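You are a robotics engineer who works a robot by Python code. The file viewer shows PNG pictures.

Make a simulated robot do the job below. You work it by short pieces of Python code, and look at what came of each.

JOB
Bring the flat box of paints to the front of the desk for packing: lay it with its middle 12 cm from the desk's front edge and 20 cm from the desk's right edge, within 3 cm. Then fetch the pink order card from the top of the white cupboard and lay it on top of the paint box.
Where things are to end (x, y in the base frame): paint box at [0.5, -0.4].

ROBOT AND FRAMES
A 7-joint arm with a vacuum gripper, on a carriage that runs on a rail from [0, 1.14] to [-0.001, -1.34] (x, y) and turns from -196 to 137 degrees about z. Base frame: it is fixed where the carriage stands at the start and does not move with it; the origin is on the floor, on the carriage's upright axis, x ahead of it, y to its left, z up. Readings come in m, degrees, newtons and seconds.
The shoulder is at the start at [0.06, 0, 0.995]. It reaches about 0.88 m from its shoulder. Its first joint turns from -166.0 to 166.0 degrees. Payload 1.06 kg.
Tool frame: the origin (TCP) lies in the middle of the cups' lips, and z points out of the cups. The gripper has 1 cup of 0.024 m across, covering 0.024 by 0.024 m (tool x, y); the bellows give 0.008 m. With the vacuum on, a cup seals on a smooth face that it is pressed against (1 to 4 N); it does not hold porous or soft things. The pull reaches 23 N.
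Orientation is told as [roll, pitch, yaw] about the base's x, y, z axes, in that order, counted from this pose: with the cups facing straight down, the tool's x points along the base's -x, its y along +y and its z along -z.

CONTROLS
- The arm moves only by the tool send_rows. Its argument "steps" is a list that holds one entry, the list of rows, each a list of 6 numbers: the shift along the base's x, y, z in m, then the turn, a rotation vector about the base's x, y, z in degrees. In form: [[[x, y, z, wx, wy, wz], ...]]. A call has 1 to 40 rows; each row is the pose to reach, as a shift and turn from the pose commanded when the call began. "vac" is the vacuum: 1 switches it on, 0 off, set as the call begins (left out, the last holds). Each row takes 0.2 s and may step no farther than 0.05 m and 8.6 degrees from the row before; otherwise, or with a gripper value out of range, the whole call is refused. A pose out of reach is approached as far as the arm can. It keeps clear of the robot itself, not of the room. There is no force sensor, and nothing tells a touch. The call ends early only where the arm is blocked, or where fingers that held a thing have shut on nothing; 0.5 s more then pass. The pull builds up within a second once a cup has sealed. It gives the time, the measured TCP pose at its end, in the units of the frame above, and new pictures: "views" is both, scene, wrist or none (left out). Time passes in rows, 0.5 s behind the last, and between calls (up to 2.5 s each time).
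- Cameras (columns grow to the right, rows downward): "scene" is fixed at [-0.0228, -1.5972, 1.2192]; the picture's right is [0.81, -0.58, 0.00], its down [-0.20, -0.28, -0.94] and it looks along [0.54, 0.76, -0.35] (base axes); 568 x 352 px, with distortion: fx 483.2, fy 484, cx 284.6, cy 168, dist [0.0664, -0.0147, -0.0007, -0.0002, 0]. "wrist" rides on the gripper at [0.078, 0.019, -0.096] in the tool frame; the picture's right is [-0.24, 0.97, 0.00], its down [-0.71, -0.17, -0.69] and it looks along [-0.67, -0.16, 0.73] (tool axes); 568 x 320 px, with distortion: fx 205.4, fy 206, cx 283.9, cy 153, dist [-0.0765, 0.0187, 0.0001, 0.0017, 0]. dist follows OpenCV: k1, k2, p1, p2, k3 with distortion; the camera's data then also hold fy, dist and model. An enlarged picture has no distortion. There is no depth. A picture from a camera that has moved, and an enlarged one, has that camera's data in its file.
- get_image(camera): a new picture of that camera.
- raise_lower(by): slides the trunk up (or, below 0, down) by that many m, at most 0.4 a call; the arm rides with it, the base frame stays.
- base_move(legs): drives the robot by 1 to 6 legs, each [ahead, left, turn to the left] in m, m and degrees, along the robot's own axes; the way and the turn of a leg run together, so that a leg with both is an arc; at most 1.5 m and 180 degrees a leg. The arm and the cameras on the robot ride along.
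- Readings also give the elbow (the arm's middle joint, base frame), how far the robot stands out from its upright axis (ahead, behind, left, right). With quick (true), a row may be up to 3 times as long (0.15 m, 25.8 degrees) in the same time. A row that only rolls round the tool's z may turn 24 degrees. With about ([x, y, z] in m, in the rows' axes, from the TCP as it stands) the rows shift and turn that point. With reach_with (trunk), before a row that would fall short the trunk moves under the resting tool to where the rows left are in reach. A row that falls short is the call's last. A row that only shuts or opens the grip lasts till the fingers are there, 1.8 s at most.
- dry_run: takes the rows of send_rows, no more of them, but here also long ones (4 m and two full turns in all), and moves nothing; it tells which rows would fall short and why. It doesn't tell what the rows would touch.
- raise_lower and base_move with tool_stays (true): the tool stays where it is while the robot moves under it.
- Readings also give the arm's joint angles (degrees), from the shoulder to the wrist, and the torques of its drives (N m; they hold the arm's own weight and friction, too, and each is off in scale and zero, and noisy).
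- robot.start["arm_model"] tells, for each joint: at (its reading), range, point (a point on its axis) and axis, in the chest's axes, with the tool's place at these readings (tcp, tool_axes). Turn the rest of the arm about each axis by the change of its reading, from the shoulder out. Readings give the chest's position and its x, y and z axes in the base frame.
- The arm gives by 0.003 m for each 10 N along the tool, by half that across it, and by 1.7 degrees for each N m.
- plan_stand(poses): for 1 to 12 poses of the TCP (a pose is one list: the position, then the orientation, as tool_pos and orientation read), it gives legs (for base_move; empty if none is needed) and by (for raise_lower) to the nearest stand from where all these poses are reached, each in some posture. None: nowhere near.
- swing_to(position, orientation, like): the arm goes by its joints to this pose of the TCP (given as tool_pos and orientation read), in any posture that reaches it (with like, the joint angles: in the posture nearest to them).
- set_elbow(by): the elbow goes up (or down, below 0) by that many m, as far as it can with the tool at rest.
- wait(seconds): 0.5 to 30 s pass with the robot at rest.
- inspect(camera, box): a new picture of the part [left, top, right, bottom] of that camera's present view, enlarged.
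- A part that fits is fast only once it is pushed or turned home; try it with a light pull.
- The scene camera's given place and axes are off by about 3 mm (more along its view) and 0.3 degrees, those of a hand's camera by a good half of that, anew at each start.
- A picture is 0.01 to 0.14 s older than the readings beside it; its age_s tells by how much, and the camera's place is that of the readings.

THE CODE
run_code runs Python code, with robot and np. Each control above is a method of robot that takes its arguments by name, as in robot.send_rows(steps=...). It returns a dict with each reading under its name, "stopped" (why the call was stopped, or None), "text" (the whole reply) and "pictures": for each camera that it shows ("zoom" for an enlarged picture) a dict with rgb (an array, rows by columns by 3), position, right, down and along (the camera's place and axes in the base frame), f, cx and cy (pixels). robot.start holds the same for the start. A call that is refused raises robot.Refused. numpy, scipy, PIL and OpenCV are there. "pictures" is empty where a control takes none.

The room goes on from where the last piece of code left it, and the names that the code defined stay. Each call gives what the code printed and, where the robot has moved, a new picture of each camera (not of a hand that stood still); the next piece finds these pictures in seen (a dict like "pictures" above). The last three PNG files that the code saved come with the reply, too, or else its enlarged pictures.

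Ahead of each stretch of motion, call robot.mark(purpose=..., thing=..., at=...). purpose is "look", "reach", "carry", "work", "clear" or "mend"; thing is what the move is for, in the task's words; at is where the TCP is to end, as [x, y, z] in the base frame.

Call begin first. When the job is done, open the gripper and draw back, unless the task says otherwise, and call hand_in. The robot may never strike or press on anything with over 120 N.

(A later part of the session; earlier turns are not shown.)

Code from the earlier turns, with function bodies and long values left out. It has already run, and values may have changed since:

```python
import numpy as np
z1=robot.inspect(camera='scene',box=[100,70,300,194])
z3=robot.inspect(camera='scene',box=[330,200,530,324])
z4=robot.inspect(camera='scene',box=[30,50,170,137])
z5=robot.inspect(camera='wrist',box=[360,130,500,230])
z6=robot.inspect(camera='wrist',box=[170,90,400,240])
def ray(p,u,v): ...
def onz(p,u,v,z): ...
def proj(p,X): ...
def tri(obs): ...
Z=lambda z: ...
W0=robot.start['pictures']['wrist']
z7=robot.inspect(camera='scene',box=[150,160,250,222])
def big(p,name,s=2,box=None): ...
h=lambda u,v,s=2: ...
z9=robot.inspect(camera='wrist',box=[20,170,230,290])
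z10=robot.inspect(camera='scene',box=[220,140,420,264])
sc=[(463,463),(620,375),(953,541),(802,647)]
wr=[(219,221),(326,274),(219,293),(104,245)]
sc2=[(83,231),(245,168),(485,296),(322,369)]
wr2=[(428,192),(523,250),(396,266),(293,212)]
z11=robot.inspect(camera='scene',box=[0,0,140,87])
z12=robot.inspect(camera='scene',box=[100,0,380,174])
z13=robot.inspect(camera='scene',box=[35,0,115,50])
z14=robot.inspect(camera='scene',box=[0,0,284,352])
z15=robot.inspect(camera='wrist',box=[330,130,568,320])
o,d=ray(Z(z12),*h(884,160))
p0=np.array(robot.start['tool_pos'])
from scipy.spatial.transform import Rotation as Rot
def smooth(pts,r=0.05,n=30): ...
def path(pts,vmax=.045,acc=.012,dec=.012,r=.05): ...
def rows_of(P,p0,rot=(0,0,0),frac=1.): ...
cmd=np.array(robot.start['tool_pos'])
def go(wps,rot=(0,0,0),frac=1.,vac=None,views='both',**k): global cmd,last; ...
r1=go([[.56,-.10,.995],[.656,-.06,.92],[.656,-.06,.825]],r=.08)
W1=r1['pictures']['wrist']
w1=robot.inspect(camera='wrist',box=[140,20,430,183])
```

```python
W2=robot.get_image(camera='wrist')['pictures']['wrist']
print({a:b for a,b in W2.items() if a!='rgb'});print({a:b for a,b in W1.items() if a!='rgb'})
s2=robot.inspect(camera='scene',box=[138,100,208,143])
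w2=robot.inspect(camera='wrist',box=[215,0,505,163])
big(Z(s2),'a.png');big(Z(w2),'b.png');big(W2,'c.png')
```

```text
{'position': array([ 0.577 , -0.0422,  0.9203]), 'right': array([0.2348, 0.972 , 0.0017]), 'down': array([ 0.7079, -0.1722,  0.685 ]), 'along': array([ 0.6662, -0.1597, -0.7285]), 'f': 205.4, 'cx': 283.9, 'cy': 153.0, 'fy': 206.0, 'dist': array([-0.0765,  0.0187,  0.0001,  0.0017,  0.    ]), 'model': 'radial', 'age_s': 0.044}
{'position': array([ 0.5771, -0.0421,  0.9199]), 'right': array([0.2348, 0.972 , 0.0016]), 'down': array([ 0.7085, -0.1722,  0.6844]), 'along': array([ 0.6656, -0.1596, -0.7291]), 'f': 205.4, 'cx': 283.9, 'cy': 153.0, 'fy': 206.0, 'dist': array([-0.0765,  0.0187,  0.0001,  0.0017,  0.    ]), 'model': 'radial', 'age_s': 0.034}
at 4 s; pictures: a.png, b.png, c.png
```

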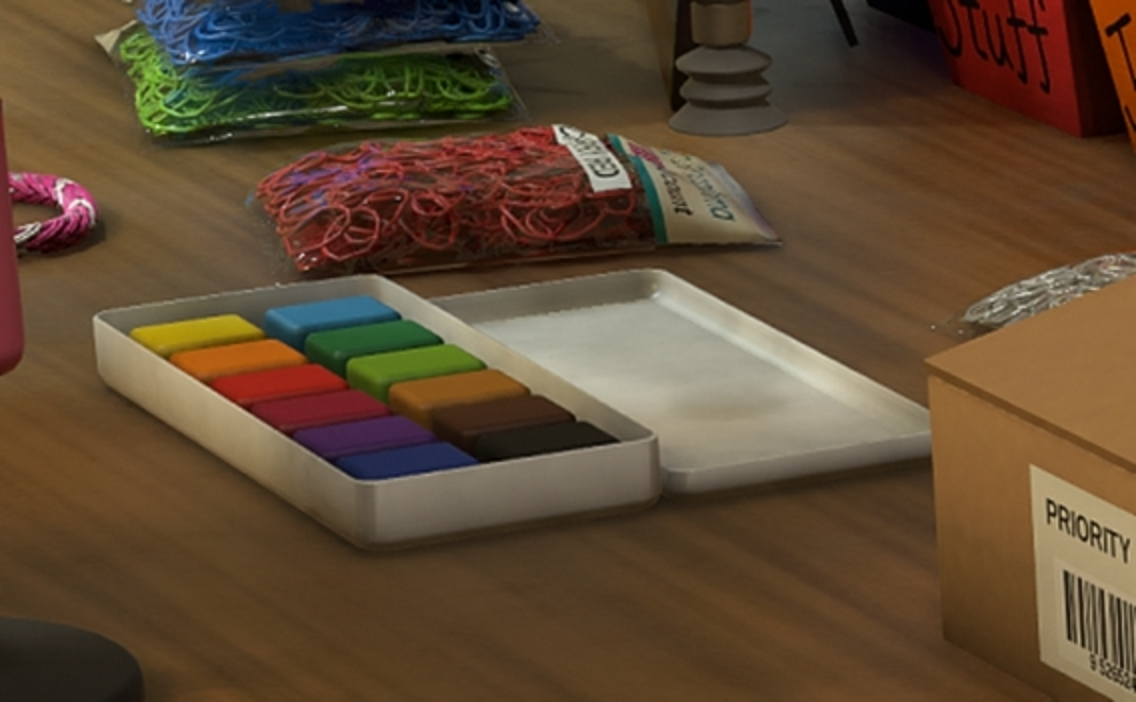

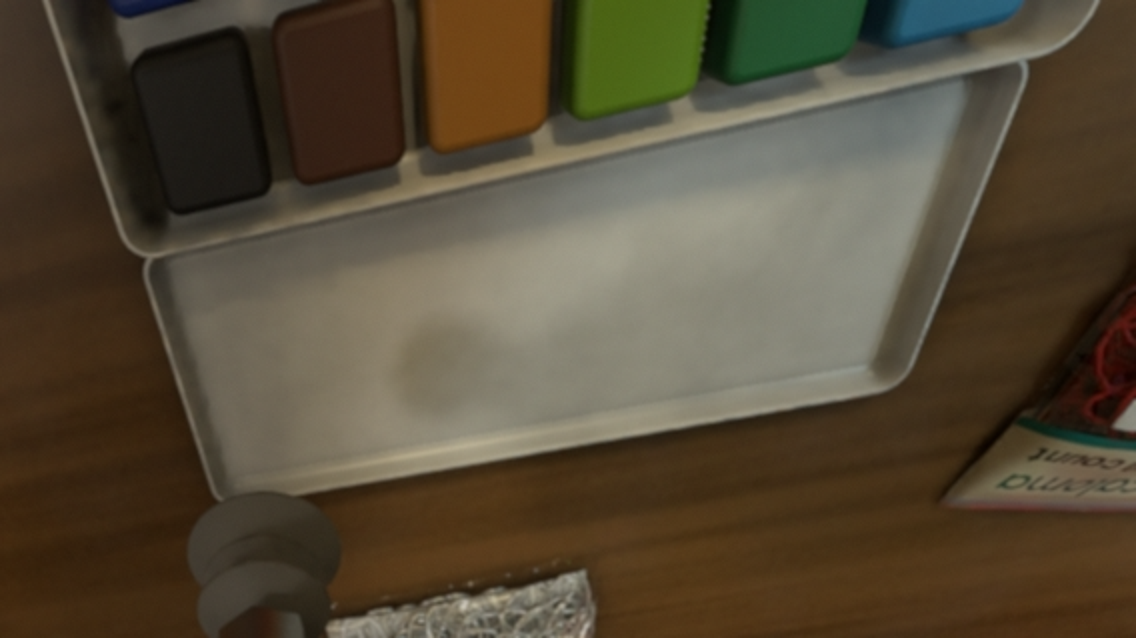

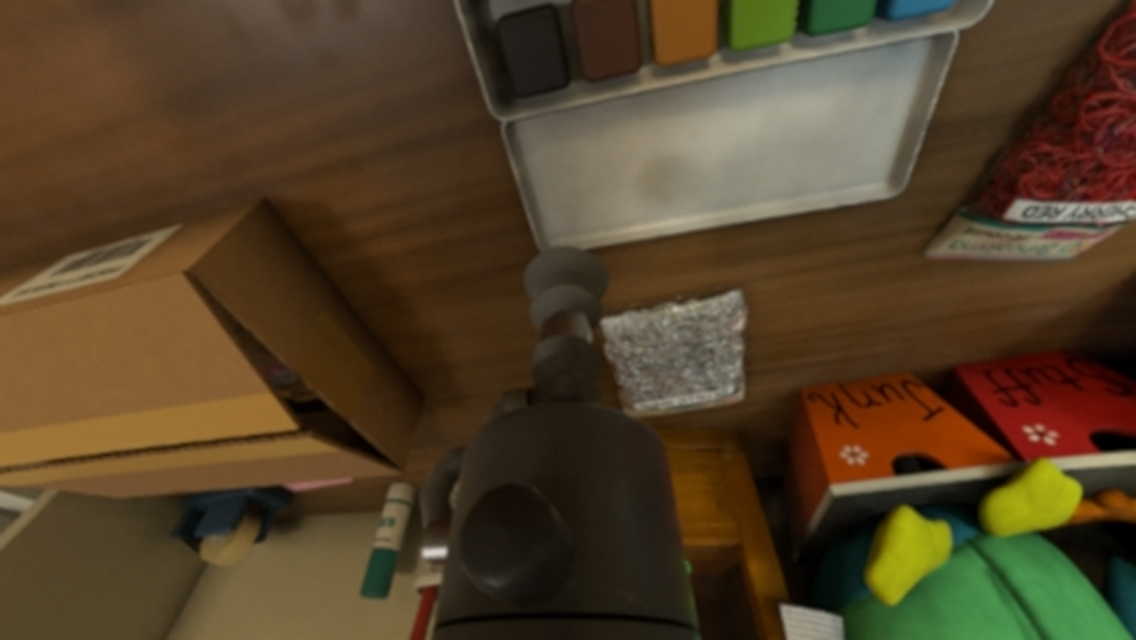

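```python
A,B=Z(s2),Z(w2)
print('lid far-left rim',tri([(A,*h(658,269)),(B,*h(903,385))]))
print('lid far-left floor',tri([(A,*h(652,298)),(B,*h(872,366))]))
print('tray back right',tri([(A,*h(655,437)),(B,*h(132,248))]))
print('lid hinge right',tri([(A,*h(672,471)),(B,*h(148,262))]))
print('stain',tri([(A,*h(728,404)),(B,*h(445,365))]))
print('tcp in scene',proj(A,r1['tool_pos'])*2+.5,' in wrist',proj(B,r1['tool_pos'])*2+.5)
for uv in [(132,248),(400,203),(700,133),(1000,63),(1075,38),(45,0)]: print('tray',onz(B,*h(*uv),.775))
for uv in [(146,265),(215,495),(903,385),(1026,65)]: print('lid',onz(B,*h(*uv),.766))
for n,uv in dict(fl=(94,317),fr=(363,484),br=(657,437),bl=(372,274)).items(): print(n,onz(A,*h(*uv),.7745))
for n,uv in dict(fl=(98,376),fr=(365,549),br=(661,499)).items(): print(n,onz(A,*h(*uv),.76))
print('parcel foot',tri([(A,*h(943,638)),(W2,*h(264,199))]),'top',tri([(A,*h(926,360)),(W2,*h(186,272))]))
print('bag corner',tri([(A,*h(781,245)),(B,*h(941,506))]))
```

```text
lid far-left rim (array([0.6874, 0.0795, 0.7633]), [0.0017948007612589249, 0.001794800761258821])
lid far-left floor (array([0.6839, 0.0751, 0.758 ]), [0.002139076381723198, 0.00213907638172289])
tray back right (array([ 0.617 , -0.078 ,  0.7702]), [0.0014520426486469482, 0.0014520426486470694])
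lid hinge right (array([ 0.6215, -0.0774,  0.7623]), [0.0024551743590328105, 0.0024551743590329553])
stain (array([ 0.6599, -0.0201,  0.7583]), [0.0026038817953474634, 0.0026038817953471507])
tcp in scene [780.0596 140.7962]  in wrist [271.1398 561.3874]
tray [ 0.6171 -0.0774  0.775 ]
tray [ 0.6211 -0.0283  0.775 ]
tray [0.6222 0.0221 0.775 ]
tray [0.6232 0.0672 0.775 ]
tray [0.6223 0.0773 0.775 ]
tray [ 0.5801 -0.0775  0.775 ]
lid [ 0.6233 -0.078   0.766 ]
lid [ 0.6799 -0.0803  0.766 ]
lid [0.6876 0.0776 0.766 ]
lid [0.6274 0.0784 0.766 ]
fl [0.549  0.0689 0.7745]
fr [ 0.5457 -0.0922  0.7745]
br [ 0.6092 -0.094   0.7745]
bl [0.6133 0.0692 0.7745]
fl [0.5501 0.0732 0.76  ]
fr [ 0.5459 -0.0894  0.76  ]
br [ 0.6106 -0.0903  0.76  ]
parcel foot (array([ 0.6262, -0.1965,  0.7551]), [0.0030262725659795588, 0.003026272565979645]) top (array([ 0.6263, -0.1935,  0.8112]), [0.0015560654870899295, 0.0015560654870897044])
bag corner (array([0.7295, 0.1033, 0.759 ]), [0.002972603891619282, 0.002972603891619255])
at 4 s; pictures: none, as the robot has not moved
```

```python
from scipy.optimize import least_squares
def isscene(p): return abs(p['position'][1]+1.5972)<1e-3 and abs(p['position'][2]-1.2192)<1e-3
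def corr(p,c):
    c=c[:6] if isscene(p) else c[6:12]
    M=np.c_[p['right'],p['down'],p['along']]
    q=dict(p); q['position']=np.array(p['position'])+M@c[:3]
    M2=M@Rot.from_rotvec(c[3:6]).as_matrix()
    q['right'],q['down'],q['along']=M2.T; return q
t0=np.array(robot.start['tool_pos']); t1=np.array([.6562,-.0605,.8248])
fixed=[(Z(z11),*h(446,591),t0),(A,*h(728,122),t1),(B,*h(264.5,555),t1)]
pts={
 'trayBR':[(A,*h(655,437)),(B,*h(132,248))],
 'lidFL':[(A,*h(658,269)),(B,*h(903,385))],
 'lidFLfloor':[(A,*h(652,298)),(B,*h(872,366))],
 'stain':[(A,*h(728,404)),(B,*h(445,365))],
 'parcelfoot':[(A,*h(943,638)),(W2,*h(264,199)),(Z(z5),*h(130,323))],
 'parceltop':[(A,*h(926,360)),(W2,*h(186,272)),(Z(z5),*h(166,423))],
 'bag':[(A,*h(781,245)),(B,*h(941,506)),(Z(z5),*h(791,366))],
 'silver':[(B,*h(586,570)),(Z(z5),*h(578,394))],
 'desk':[(Z(z7),*h(279,436)),(Z(z6),80,104)],
 'cupb':[(Z(z10),*h(49,248)),(Z(z9),*h(932,65))],
 'cloth1':[(Z(z10),*h(150,248)),(Z(z9),*h(911,113))],
 'cloth2':[(Z(z10),*h(523,451)),(Z(z9),*h(562,176))],
 'ink':[(Z(z1),210,244),(Z(z6),340,141)],
 'btn':[(Z(z4),400,211),(Z(z5),*h(448,265))],
}
for i,(a,b) in enumerate(zip(sc+sc2,wr+wr2)): pts['card%d'%i]=[(Z(z3),*h(*a)),(Z(z9),*h(*b))]
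def BA(pts,fixed):
    names=list(pts); X0=np.array([tri(pts[n])[0] for n in names])
    sig=np.r_[.003,.003,.005,[np.radians(.3)]*3,[.0018]*3,[np.radians(.2)]*3]
    def sg(p): return p['f']*(0.0007 if isscene(p) else 0.003)
    def res(x):
        c=x[:12];X=x[12:].reshape(-1,3);r=[c/sig]
        for p,u,v,T in fixed: r.append((proj(corr(p,c),T)-[u,v])/sg(p))
        for n,Xi in zip(names,X):
            for p,u,v in pts[n]: r.append((proj(corr(p,c),Xi)-[u,v])/sg(p))
        return np.concatenate(r)
    s=least_squares(res,np.r_[np.zeros(12),X0.ravel()],loss='soft_l1',x_scale=.003)
    c=s.x[:12]; print('cost',s.cost,'scene',c[:3],np.degrees(c[3:6]),'wrist',c[6:9],np.degrees(c[9:]))
    cov=np.linalg.inv(s.jac.T@s.jac); sd=np.sqrt(np.diag(cov))[12:].reshape(-1,3)
    for n,Xi,d in zip(names,s.x[12:].reshape(-1,3),sd): print(n,Xi,d)
    return c
cal=BA(pts,fixed)
C=lambda p:corr(p,cal)
for uv in [(132,248),(400,203),(700,133),(1000,63),(1075,38),(45,0)]: print('tray',onz(C(B),*h(*uv),.769))
for uv in [(146,265),(215,495),(903,385),(1026,65)]: print('lid',onz(C(B),*h(*uv),.76))
for n,uv in dict(fl=(94,317),fr=(363,484),br=(657,437),bl=(372,274)).items(): print(n,onz(C(A),*h(*uv),.768))
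for n,uv in dict(fl=(98,376),fr=(365,549),br=(661,499)).items(): print(n,onz(C(A),*h(*uv),.753))
```

```text
cost 9.394208877626246 scene [0.0019 0.0022 0.0024] [-0.0196  0.2636 -0.1485] wrist [0.0008 0.0012 0.002 ] [-0.0203  0.1217 -0.1153]
trayBR [ 0.6225 -0.0794  0.7644] [0.0011 0.0007 0.0017]
lidFL [0.6979 0.0869 0.7543] [0.002  0.0024 0.0026]
lidFLfloor [0.6943 0.0819 0.7491] [0.0018 0.0022 0.0024]
stain [ 0.6685 -0.0192  0.7513] [0.0012 0.0008 0.0017]
parcelfoot [ 0.6329 -0.2009  0.7513] [0.0013 0.0014 0.0016]
parceltop [ 0.6326 -0.2     0.8067] [0.0011 0.0014 0.0012]
bag [0.7433 0.1125 0.7501] [0.0026 0.0028 0.0027]
silver [0.7437 0.0169 0.7515] [0.0045 0.0018 0.0045]
desk [ 0.3809 -0.5981  0.7479] [0.0014 0.0018 0.0016]
cupb [ 0.4958 -0.6525  0.7768] [0.0017 0.0019 0.0018]
cloth1 [ 0.5268 -0.6833  0.7799] [0.0018 0.002  0.0019]
cloth2 [ 0.5349 -0.9216  0.7804] [0.0022 0.0024 0.0023]
ink [ 0.5001 -0.3279  0.7528] [0.0015 0.0017 0.0016]
btn [ 0.4443 -0.1586  0.8863] [0.0013 0.0017 0.0012]
card0 [ 0.529  -1.1785  0.778 ] [0.0027 0.0029 0.003 ]
card1 [ 0.6004 -1.1764  0.7797] [0.0029 0.0028 0.003 ]
card2 [ 0.607  -1.2798  0.7783] [0.0032 0.003  0.0033]
card3 [ 0.5351 -1.2832  0.7779] [0.0029 0.0031 0.0032]
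card4 [ 0.5315 -1.018   0.7784] [0.0023 0.0026 0.0026]
card5 [ 0.6044 -1.0188  0.7795] [0.0026 0.0025 0.0026]
card6 [ 0.6044 -1.1224  0.7791] [0.0028 0.0027 0.0029]
card7 [ 0.5321 -1.1221  0.7788] [0.0025 0.0028 0.0028]
tray [ 0.6211 -0.0783  0.769 ]
tray [ 0.6252 -0.0274  0.769 ]
tray [0.6261 0.0248 0.769 ]
tray [0.627  0.0716 0.769 ]
tray [0.6261 0.0821 0.769 ]
tray [ 0.5828 -0.0785  0.769 ]
lid [ 0.6274 -0.0788  0.76  ]
lid [ 0.6861 -0.081   0.76  ]
lid [0.6935 0.0823 0.76  ]
lid [0.6313 0.083  0.76  ]
fl [0.5598 0.0696 0.768 ]
fr [ 0.5565 -0.0904  0.768 ]
br [ 0.6204 -0.0918  0.768 ]
bl [0.6245 0.0705 0.768 ]
fl [0.5615 0.0756 0.753 ]
fr [ 0.5573 -0.0862  0.753 ]
br [ 0.6225 -0.0866  0.753 ]
at 4 s; pictures: none, as the robot has not moved
```

```python
robot.mark(purpose='reach',thing='paint box',at=[.649,.001,.748])
r2=go([[.649,.001,.81],[.649,.001,.772]],r=.03,vmax=.03,acc=.01,dec=.007)
```

```text
6 rows; cmd [0.649 0.001 0.772] stopped None
time_s: 5.7
tool_pos: [0.649, 0.0001, 0.7717]
orientation: [0.0, 0.1, 0.0]
joint angles: [1.4, 54.9, 2.5, 73.3, -2.6, 51.9, 1.6]
joint torques: [-0.43, -19.01, 0.51, -5.33, -0.05, 0.01, 0.01]
elbow: [0.351, -0.0061, 1.1563]
joints allow a turn about the tool's z of: [200.0, -200.0]
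trunk travel left (down, up): [-0.402, 0.188]
robot x, y, heading: [0.0012, 0.0032, 0.3]
stands out: [0.694, 0.223, 1.35, 1.55]
chest position: [-0.0009, -0.0002, 0.9952]
chest axes: [[1.0, 0.0, 0.0001], [0.0, 1.0, 0.0], [-0.0001, 0.0, 1.0]]
at 6 s; pictures: scene, wrist
```

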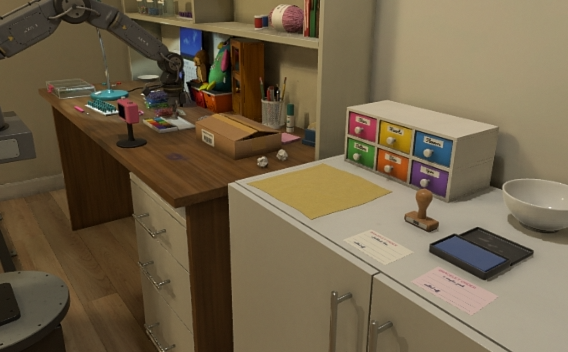

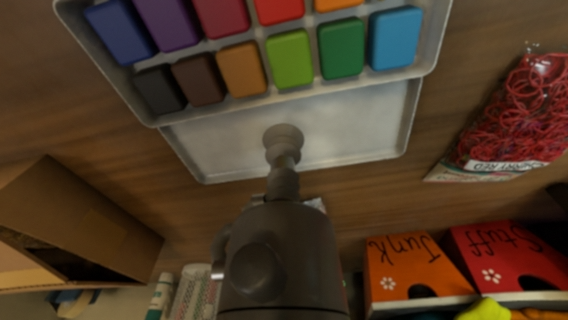

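```python
s3=robot.inspect(camera='scene',box=[138,100,208,143])
w3=robot.inspect(camera='wrist',box=[100,0,480,214])
W3=seen['wrist']
big(Z(s3),'a.png');big(Z(w3),'b.png')
print(proj(C(Z(w3)),[.649,.001,.751])*2+.5,proj(C(Z(s3)),r2['tool_pos'])*2+.5)
```

```text
[551.7479 373.0036] [602.1118 308.0545]
at 6 s; pictures: a.png, b.png
```

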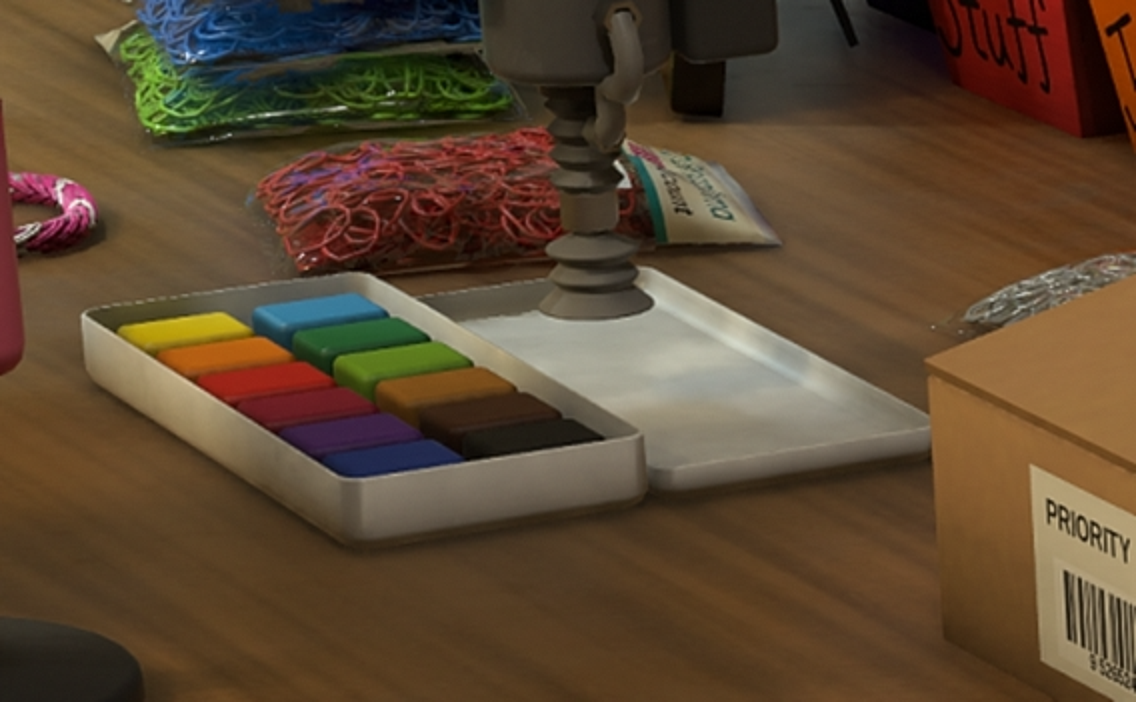

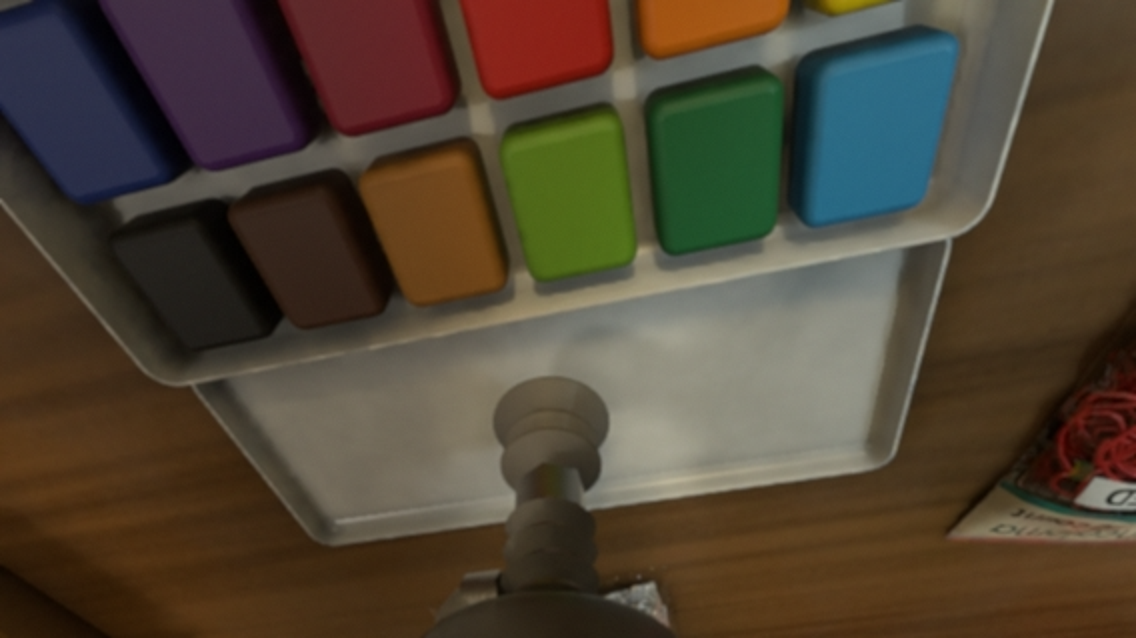

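```python
A3,B3=Z(s3),Z(w3)
fixed.append((A3,*h(596,307),np.array(r2['tool_pos'])))
pts['bag'].append((B3,*h(947,538)))
pts['parcelfoot'].append((W3,47,154))
pts['lidFLfloor3']=[(A3,*h(640,297)),(B3,*h(866,446))]
pts['trayBR3']=[(A3,*h(640,435)),(B3,*h(160,381))]
pts['lidhR3']=[(A3,*h(657,470)),(B3,*h(192,384))]
del pts['lidFLfloor3'],pts['lidhR3']
pts['trayFR3']=[(A3,*h(349,481)),(W3,54,3)]
pts['trayBL3']=[(A3,*h(358,271)),(B3,*h(980,224))]
cal=BA(pts,fixed)
for uv in [(220,378),(560,313),(900,248),(20,222),(120,348),(1000,178),(1045,20)]: print('tray',onz(C(B3),*h(*uv),.765))
for uv in [(210,410),(300,525),(400,537),(820,474),(905,425),(940,280)]: print('lid',onz(C(B3),*h(*uv),.756))
```

```text
cost 13.036473127468865 scene [0.0024 0.0014 0.0013] [-0.0533  0.2689 -0.1932] wrist [0.0009 0.0012 0.0031] [-0.0294  0.0836 -0.1821]
trayBR [ 0.6232 -0.0796  0.764 ] [0.001  0.0007 0.0016]
lidFL [0.698  0.0861 0.754 ] [0.0019 0.0023 0.0023]
lidFLfloor [0.6944 0.0811 0.7488] [0.0017 0.002  0.0021]
stain [ 0.6689 -0.0195  0.751 ] [0.0011 0.0008 0.0015]
parcelfoot [ 0.633  -0.201   0.7506] [0.0011 0.0012 0.0013]
parceltop [ 0.6333 -0.2     0.8063] [0.001  0.0014 0.0011]
bag [0.7423 0.1105 0.7497] [0.002  0.0017 0.0017]
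silver [0.7452 0.017  0.7498] [0.0043 0.0017 0.0042]
desk [ 0.3813 -0.5983  0.7478] [0.0014 0.0017 0.0015]
cupb [ 0.4963 -0.6526  0.7767] [0.0017 0.0018 0.0017]
cloth1 [ 0.5273 -0.6833  0.7798] [0.0018 0.0018 0.0018]
cloth2 [ 0.5357 -0.9217  0.7805] [0.0022 0.0023 0.0022]
ink [ 0.5003 -0.3283  0.7526] [0.0014 0.0017 0.0015]
btn [ 0.4441 -0.1593  0.886 ] [0.0013 0.0016 0.0012]
card0 [ 0.53   -1.179   0.7782] [0.0026 0.0027 0.0027]
card1 [ 0.6014 -1.1768  0.7799] [0.0028 0.0027 0.0028]
card2 [ 0.6082 -1.2804  0.7786] [0.003  0.0028 0.003 ]
card3 [ 0.5362 -1.2837  0.7781] [0.0028 0.0029 0.003 ]
card4 [ 0.5324 -1.0182  0.7784] [0.0023 0.0024 0.0024]
card5 [ 0.6053 -1.019   0.7796] [0.0025 0.0024 0.0025]
card6 [ 0.6054 -1.1227  0.7793] [0.0027 0.0026 0.0027]
card7 [ 0.5331 -1.1225  0.7789] [0.0025 0.0026 0.0026]
trayBR3 [ 0.6222 -0.0797  0.7652] [0.0009 0.0012 0.0011]
trayFR3 [ 0.5577 -0.0771  0.7648] [0.0012 0.0013 0.0012]
trayBL3 [0.6264 0.0835 0.7652] [0.0011 0.0016 0.0018]
tray [ 0.6246 -0.0667  0.765 ]
tray [0.6264 0.0082 0.765 ]
tray [0.6278 0.0708 0.765 ]
tray [ 0.5873 -0.0802  0.765 ]
tray [ 0.6133 -0.0821  0.765 ]
tray [0.619  0.0848 0.765 ]
tray [0.5976 0.0849 0.765 ]
lid [ 0.6372 -0.0828  0.756 ]
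lid [ 0.6817 -0.0843  0.756 ]
lid [ 0.6938 -0.0575  0.756 ]
lid [0.6947 0.0651 0.756 ]
lid [0.6815 0.0844 0.756 ]
lid [0.6418 0.0844 0.756 ]
at 6 s; pictures: none, as the robot has not moved
```

```python
robot.mark(purpose='reach',thing='paint box',at=[.649,.001,.7475])
r3=go([[.649,.001,.7475]],vac=1,vmax=.008,acc=.006,dec=.003)
s4=robot.inspect(camera='scene',box=[138,100,208,143])
w4=robot.inspect(camera='wrist',box=[100,0,480,214])
big(Z(s4),'a.png');big(Z(w4),'b.png')
```

```text
5 rows; cmd [0.649  0.001  0.7475] stopped None
time_s: 7.0
tool_pos: [0.6489, 0.0014, 0.7536]
orientation: [0.0, -0.2, 0.0]
joint angles: [1.4, 57.1, 2.4, 72.7, -2.6, 50.1, 1.6]
joint torques: [-0.37, 1.09, -0.04, 3.63, -0.06, -0.57, -0.03]
elbow: [0.361, -0.0083, 1.1439]
joints allow a turn about the tool's z of: [200.0, -200.0]
trunk travel left (down, up): [-0.402, 0.188]
robot x, y, heading: [0.0012, 0.0032, 0.3]
stands out: [0.694, 0.223, 1.35, 1.55]
chest position: [-0.0018, -0.0003, 0.9946]
chest axes: [[1.0, 0.0, 0.001], [0.0, 1.0, 0.0], [-0.001, 0.0, 1.0]]
at 7 s; pictures: scene, wrist, a.png, b.png
```

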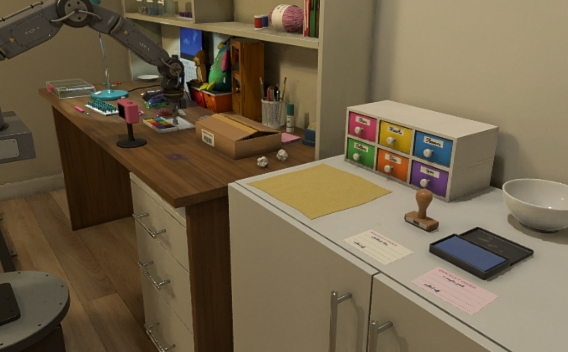

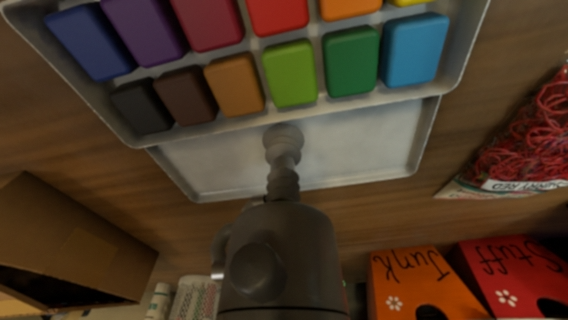

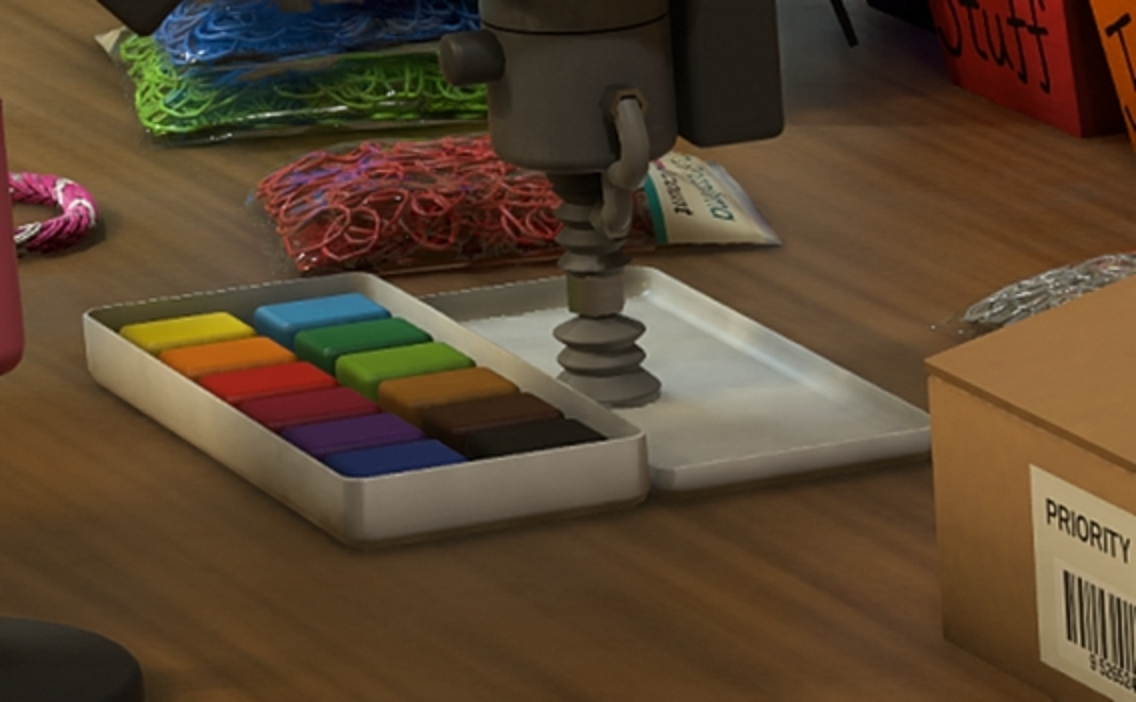

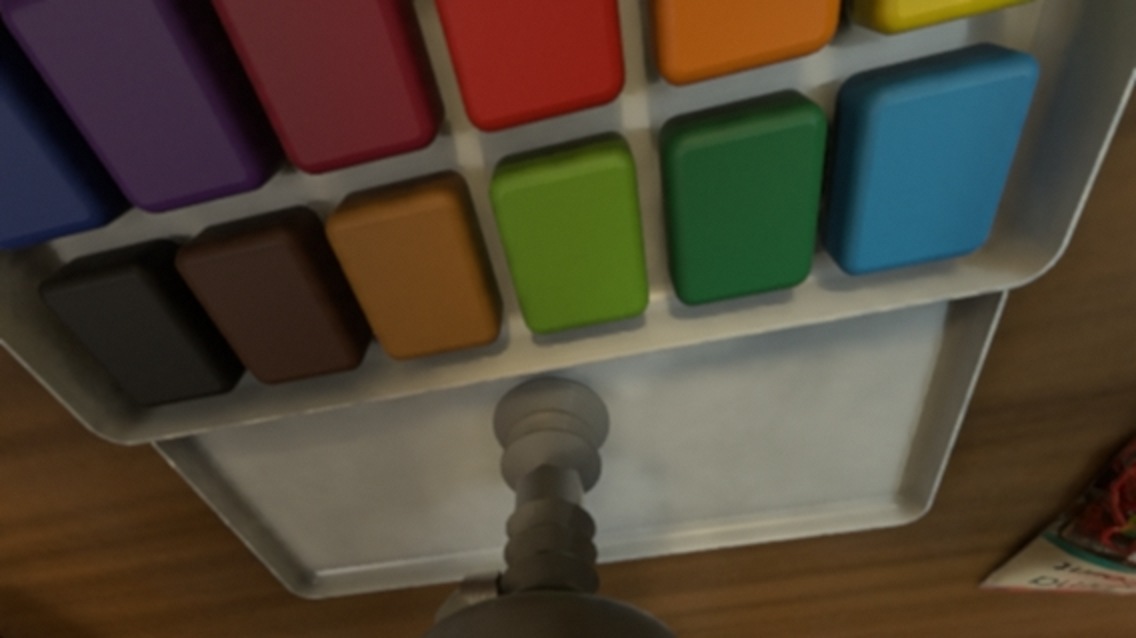

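```python
robot.mark(purpose='carry',thing='paint box',at=[.535,-.40,.754])
r4=go([[.649,.001,.81]],vac=1,vmax=.018,acc=.004,dec=.008)
s5=robot.inspect(camera='scene',box=[128,85,218,141])
w5=robot.inspect(camera='wrist',box=[100,0,480,214])
big(Z(s5),'a.png');big(Z(w5),'b.png')
```

```text
6 rows; cmd [0.649 0.001 0.81 ] stopped None
time_s: 8.7
tool_pos: [0.648, -0.0005, 0.8096]
orientation: [0.0, -0.1, 0.0]
joint angles: [1.5, 51.0, 2.5, 73.6, -2.4, 55.3, 1.4]
joint torques: [-0.42, -6.33, 0.27, 1.3, -0.03, 0.04, -0.01]
elbow: [0.3406, -0.0081, 1.1754]
joints allow a turn about the tool's z of: [200.0, -200.0]
trunk travel left (down, up): [-0.402, 0.188]
robot x, y, heading: [0.0012, 0.0032, 0.3]
stands out: [0.692, 0.223, 1.35, 1.55]
chest position: [-0.0004, 0.0002, 0.9951]
chest axes: [[1.0, 0.0, -0.0001], [0.0, 1.0, 0.0], [0.0001, 0.0, 1.0]]
at 9 s; pictures: scene, wrist, a.png, b.png
```

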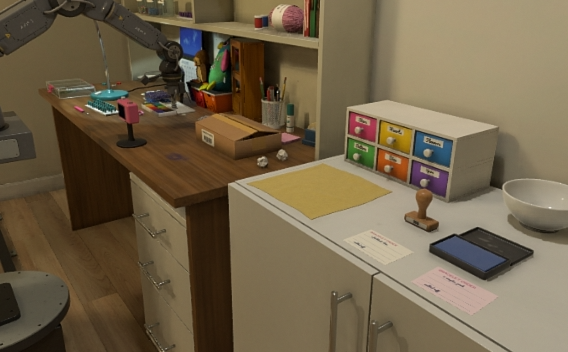

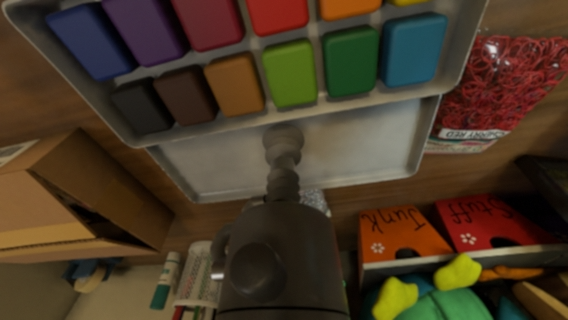

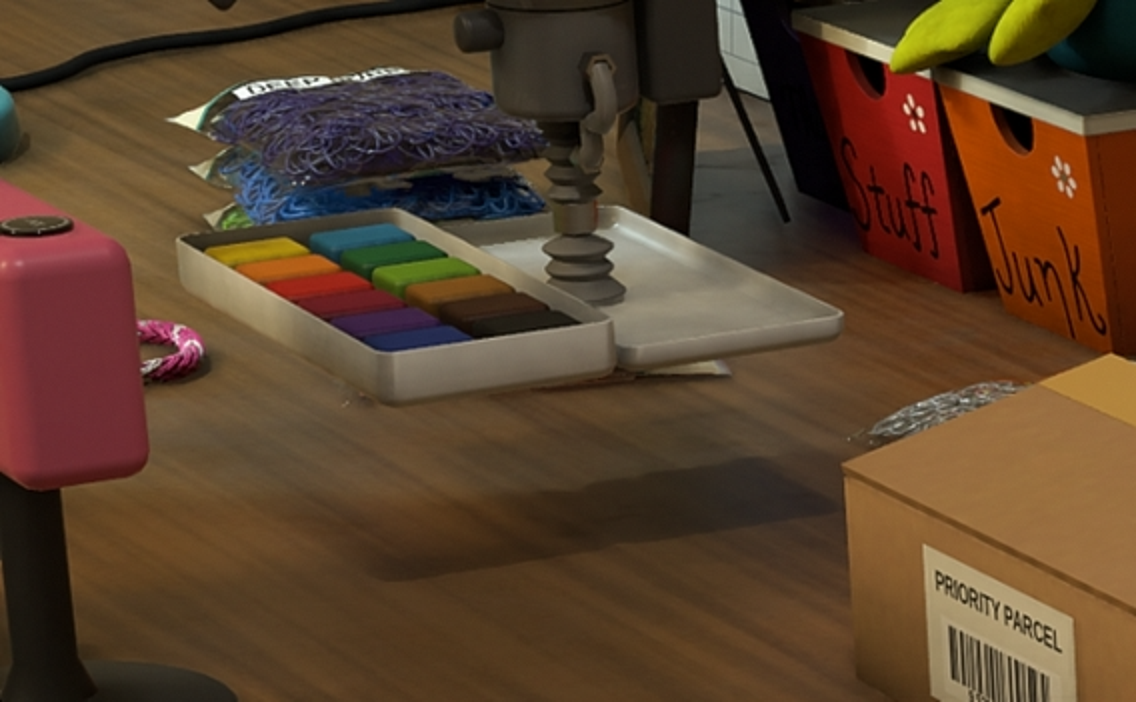

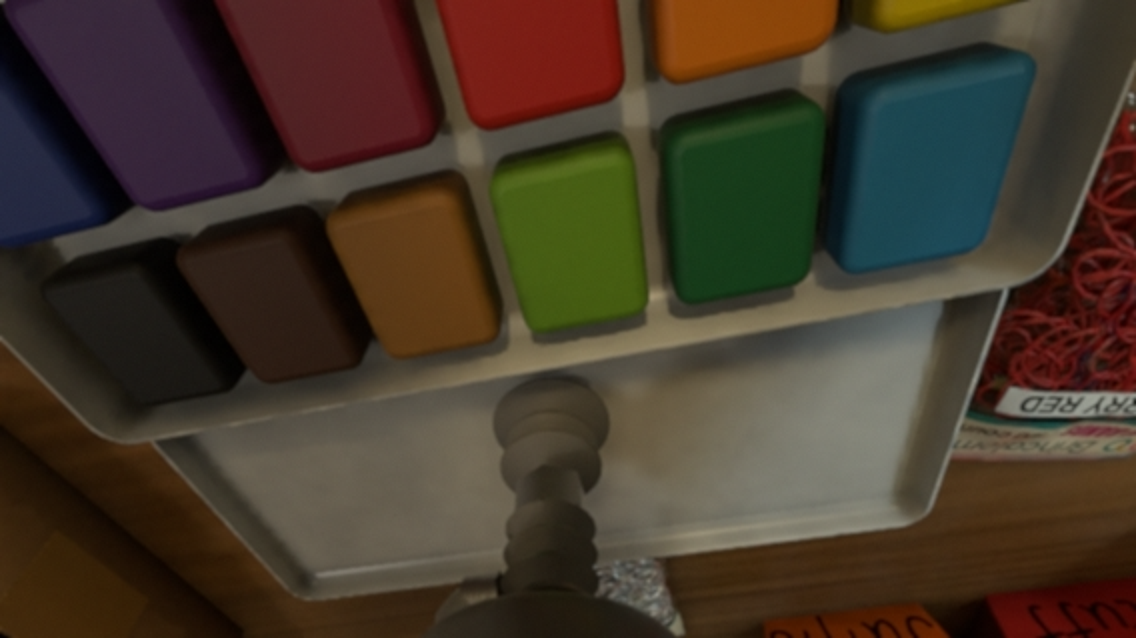

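```python
robot.mark(purpose='carry',thing='paint box',at=[.532,-.40,.7538])
wps=[[.645,-.01,.865],[.615,-.29,.865],[.532,-.40,.84],[.532,-.40,.7538]]
P=path([cmd]+wps,vmax=.04,acc=.01,dec=.004,r=.06)
print(len(P),robot.dry_run(steps=[rows_of(P,cmd,(0,0,1.3),.6)])['text'])
r5=go(wps,rot=(0,0,1.3),frac=.6,vac=1,vmax=.04,acc=.01,dec=.004,r=.06)
s6=robot.inspect(camera='scene',box=[140,125,240,187])
big(Z(s6),'a.png')
```

```text
20 every row is in reach
20 rows; cmd [ 0.532  -0.4     0.7538] stopped None
time_s: 12.9
tool_pos: [0.5315, -0.4004, 0.7546]
orientation: [-0.2, 0.2, 1.0]
joint angles: [40.5, 62.3, 0.5, 61.9, -0.8, 55.9, -40.9]
joint torques: [-0.34, -6.01, 0.23, 1.74, -0.08, -0.09, -0.04]
elbow: [0.2978, -0.1998, 1.1213]
joints allow a turn about the tool's z of: [240.0, -150.0]
trunk travel left (down, up): [-0.402, 0.188]
robot x, y, heading: [0.0012, 0.0032, 0.3]
stands out: [0.589, 0.223, 1.35, 1.55]
chest position: [-0.0005, 0.0002, 0.9952]
chest axes: [[1.0, 0.0, 0.0], [0.0, 1.0, 0.0], [0.0, 0.0, 1.0]]
at 13 s; pictures: scene, wrist, a.png
```

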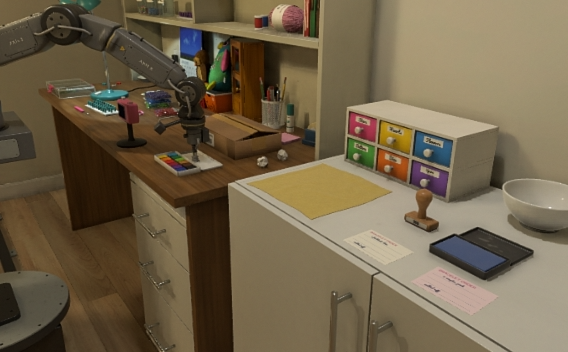

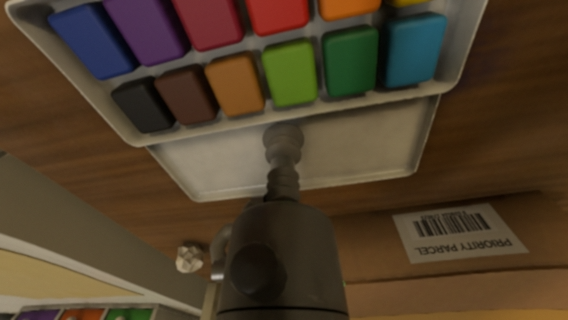

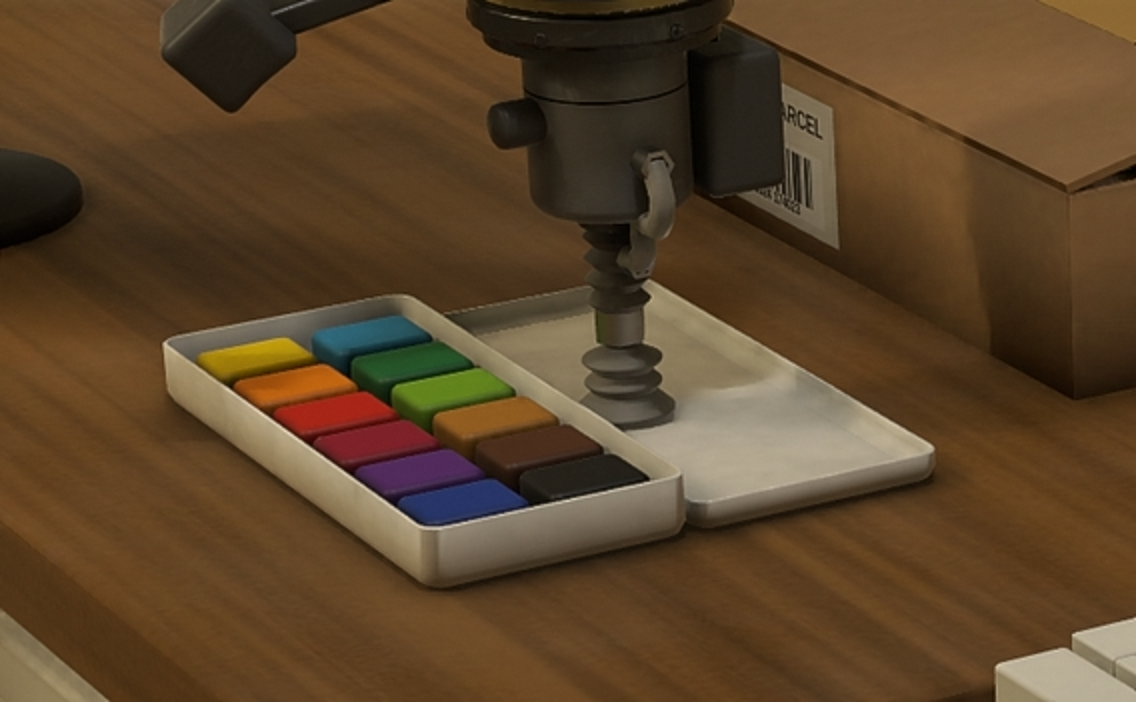

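```python
robot.mark(purpose='clear',thing='paint box',at=[.566,-.40,.86])
P=path([cmd,[.532,-.40,.82],[.566,-.40,.86]],vmax=.035,acc=.008,dec=.012,r=.03)
R=[[0,0,0,0,0,0]]*2+rows_of(P,cmd)
r6=robot.send_rows(steps=[R],vac=0,views='both');cmd=P[-1].copy();print(r6['text'])
s7=robot.inspect(camera='scene',box=[140,125,240,187])
big(Z(s7),'a.png')
```

```text
time_s: 15.6
tool_pos: [0.5663, -0.4006, 0.8586]
orientation: [0.2, -0.1, 1.0]
joint angles: [38.7, 59.3, 0.8, 49.2, -0.5, 71.5, -39.2]
joint torques: [-0.15, -20.21, 0.42, -6.04, -0.03, 0.0, -0.06]
elbow: [0.2973, -0.1888, 1.1336]
joints allow a turn about the tool's z of: [230.0, -140.0]
trunk travel left (down, up): [-0.402, 0.188]
robot x, y, heading: [0.0012, 0.0032, 0.3]
stands out: [0.619, 0.223, 1.35, 1.55]
chest position: [-0.0006, 0.0002, 0.9951]
chest axes: [[1.0, 0.0, 0.0001], [0.0, 1.0, 0.0], [-0.0001, 0.0, 1.0]]
at 16 s; pictures: scene, wrist, a.png
```

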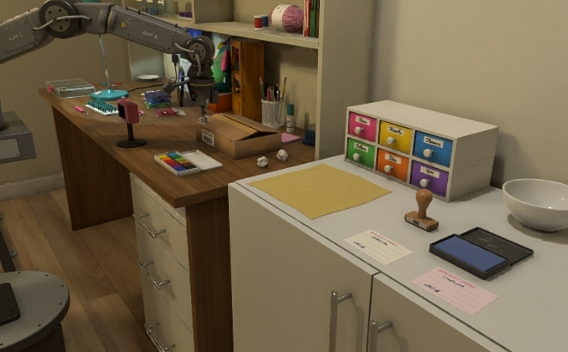

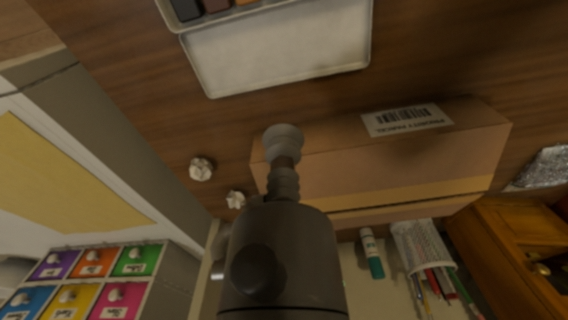

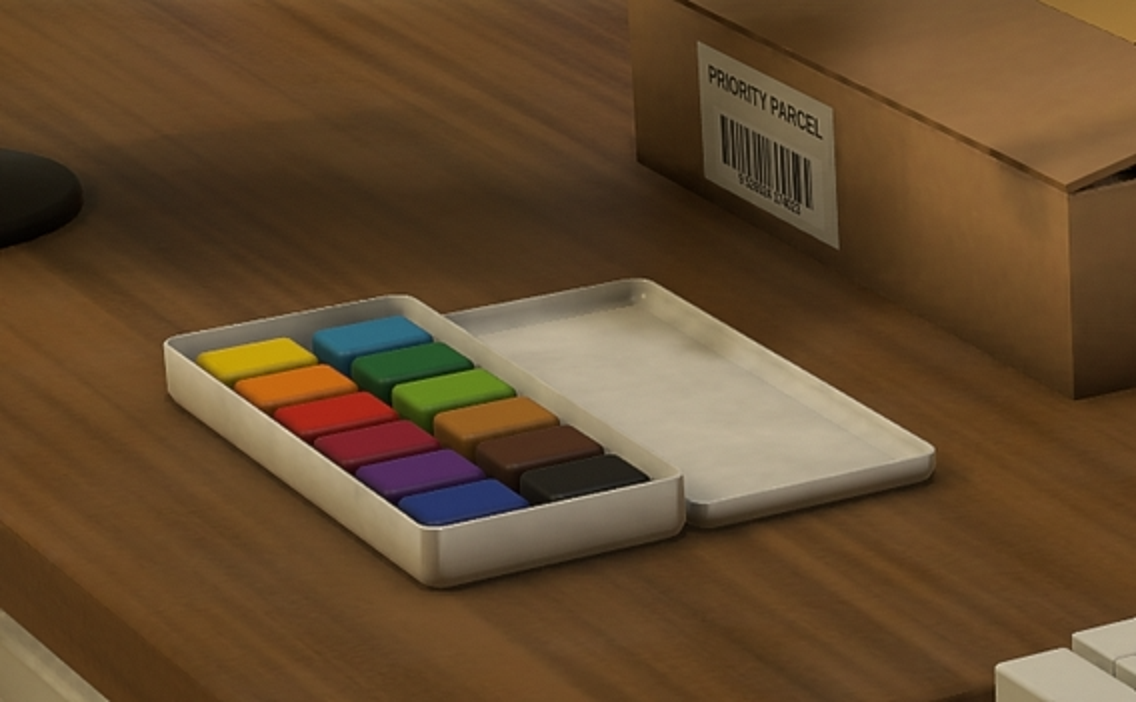

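```python
A7=C(Z(s7))
cs={n:onz(A7,*h(*uv),z) for n,(uv,z) in dict(fl=((165,343),.765),fr=((428,529),.765),br=((681,471),.765),bl=((402,294),.765),lr=((933,450),.756),ll=((642,279),.756)).items()}
for n in cs: print(n,cs[n])
print('whole',(cs['fl']+cs['fr']+cs['lr']+cs['ll'])/4,'tray',(cs['fl']+cs['fr']+cs['br']+cs['bl'])/4)
Z3=C(Z(z3))
print('stamp',onz(Z3,*h(433,120),.779),onz(Z3,*h(568,184),.779),'pad',onz(Z3,*h(569,293),.779),onz(Z3,*h(878,452),.779))
print(robot.dry_run(steps=[[[0,0,-.085,0,0,0]]])['text'])
```

```text
fl [ 0.4437 -0.3208  0.765 ]
fr [ 0.4434 -0.4807  0.765 ]
br [ 0.5082 -0.4793  0.765 ]
bl [ 0.5085 -0.3186  0.765 ]
lr [ 0.5757 -0.4788  0.756 ]
ll [ 0.5765 -0.3179  0.756 ]
whole [ 0.5098 -0.3996  0.7605] tray [ 0.476  -0.3999  0.765 ]
stamp [ 0.6866 -1.0308  0.779 ] [ 0.6869 -1.0894  0.779 ] pad [ 0.6289 -1.1363  0.779 ] [ 0.6291 -1.2441  0.779 ]
every row is in reach
at 16 s; pictures: scene, wrist
```

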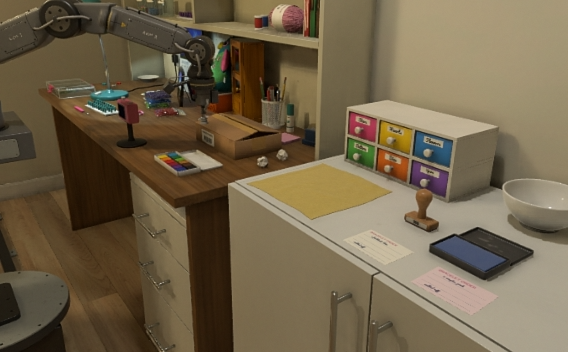

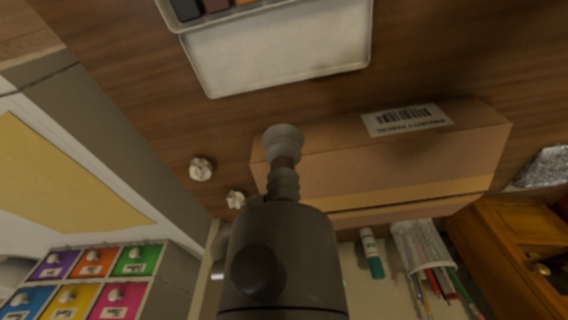

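```python
robot.mark(purpose='reach',thing='pink order card',at=[.568,-1.23,.781])
r7=robot.base_move(legs=[[0,-.83,0]]);print(r7['text'])
```

```text
time_s: 20.1
tool_pos: [0.566, -1.2275, 0.8592]
orientation: [0.2, -0.2, 1.0]
joint angles: [38.8, 59.2, 0.8, 49.3, -0.5, 71.5, -39.3]
joint torques: [-0.22, -20.32, 0.26, -6.07, -0.06, 0.04, -0.03]
elbow: [0.2953, -1.0167, 1.1343]
trunk travel left (down, up): [-0.402, 0.188]
robot x, y, heading: [-0.0013, -0.8245, -0.2]
stands out: [0.619, 0.223, 2.177, 0.723]
chest position: [0.0001, -0.8274, 0.9959]
chest axes: [[1.0, 0.0, 0.0], [0.0, 1.0, -0.0001], [0.0, 0.0001, 1.0]]
at 20 s; pictures: scene, wrist
```

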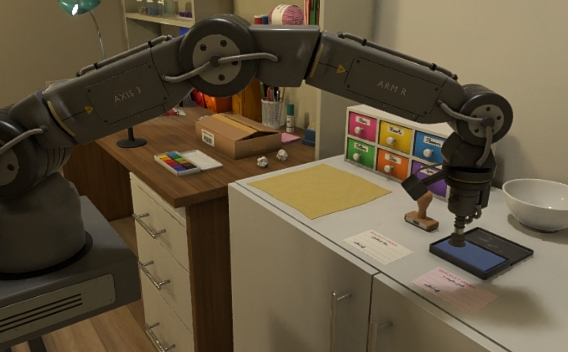

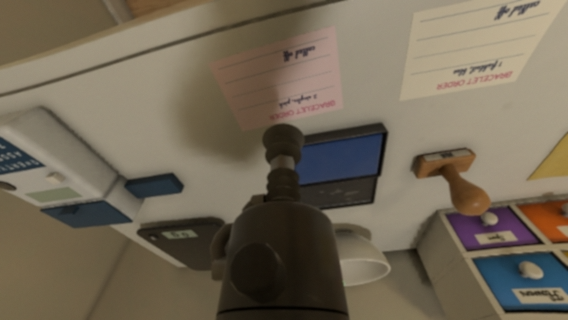

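```python
s8=robot.inspect(camera='scene',box=[330,200,530,324])
w8=robot.inspect(camera='wrist',box=[170,0,490,180])
big(Z(s8),'a.png');big(Z(w8),'b.png');print(w8['text'],Z(w8)['position'])
```

```text
1.65 times; it has an f, cx and cy of its own [ 0.4861 -1.2109  0.9542]
at 20 s; pictures: a.png, b.png
```

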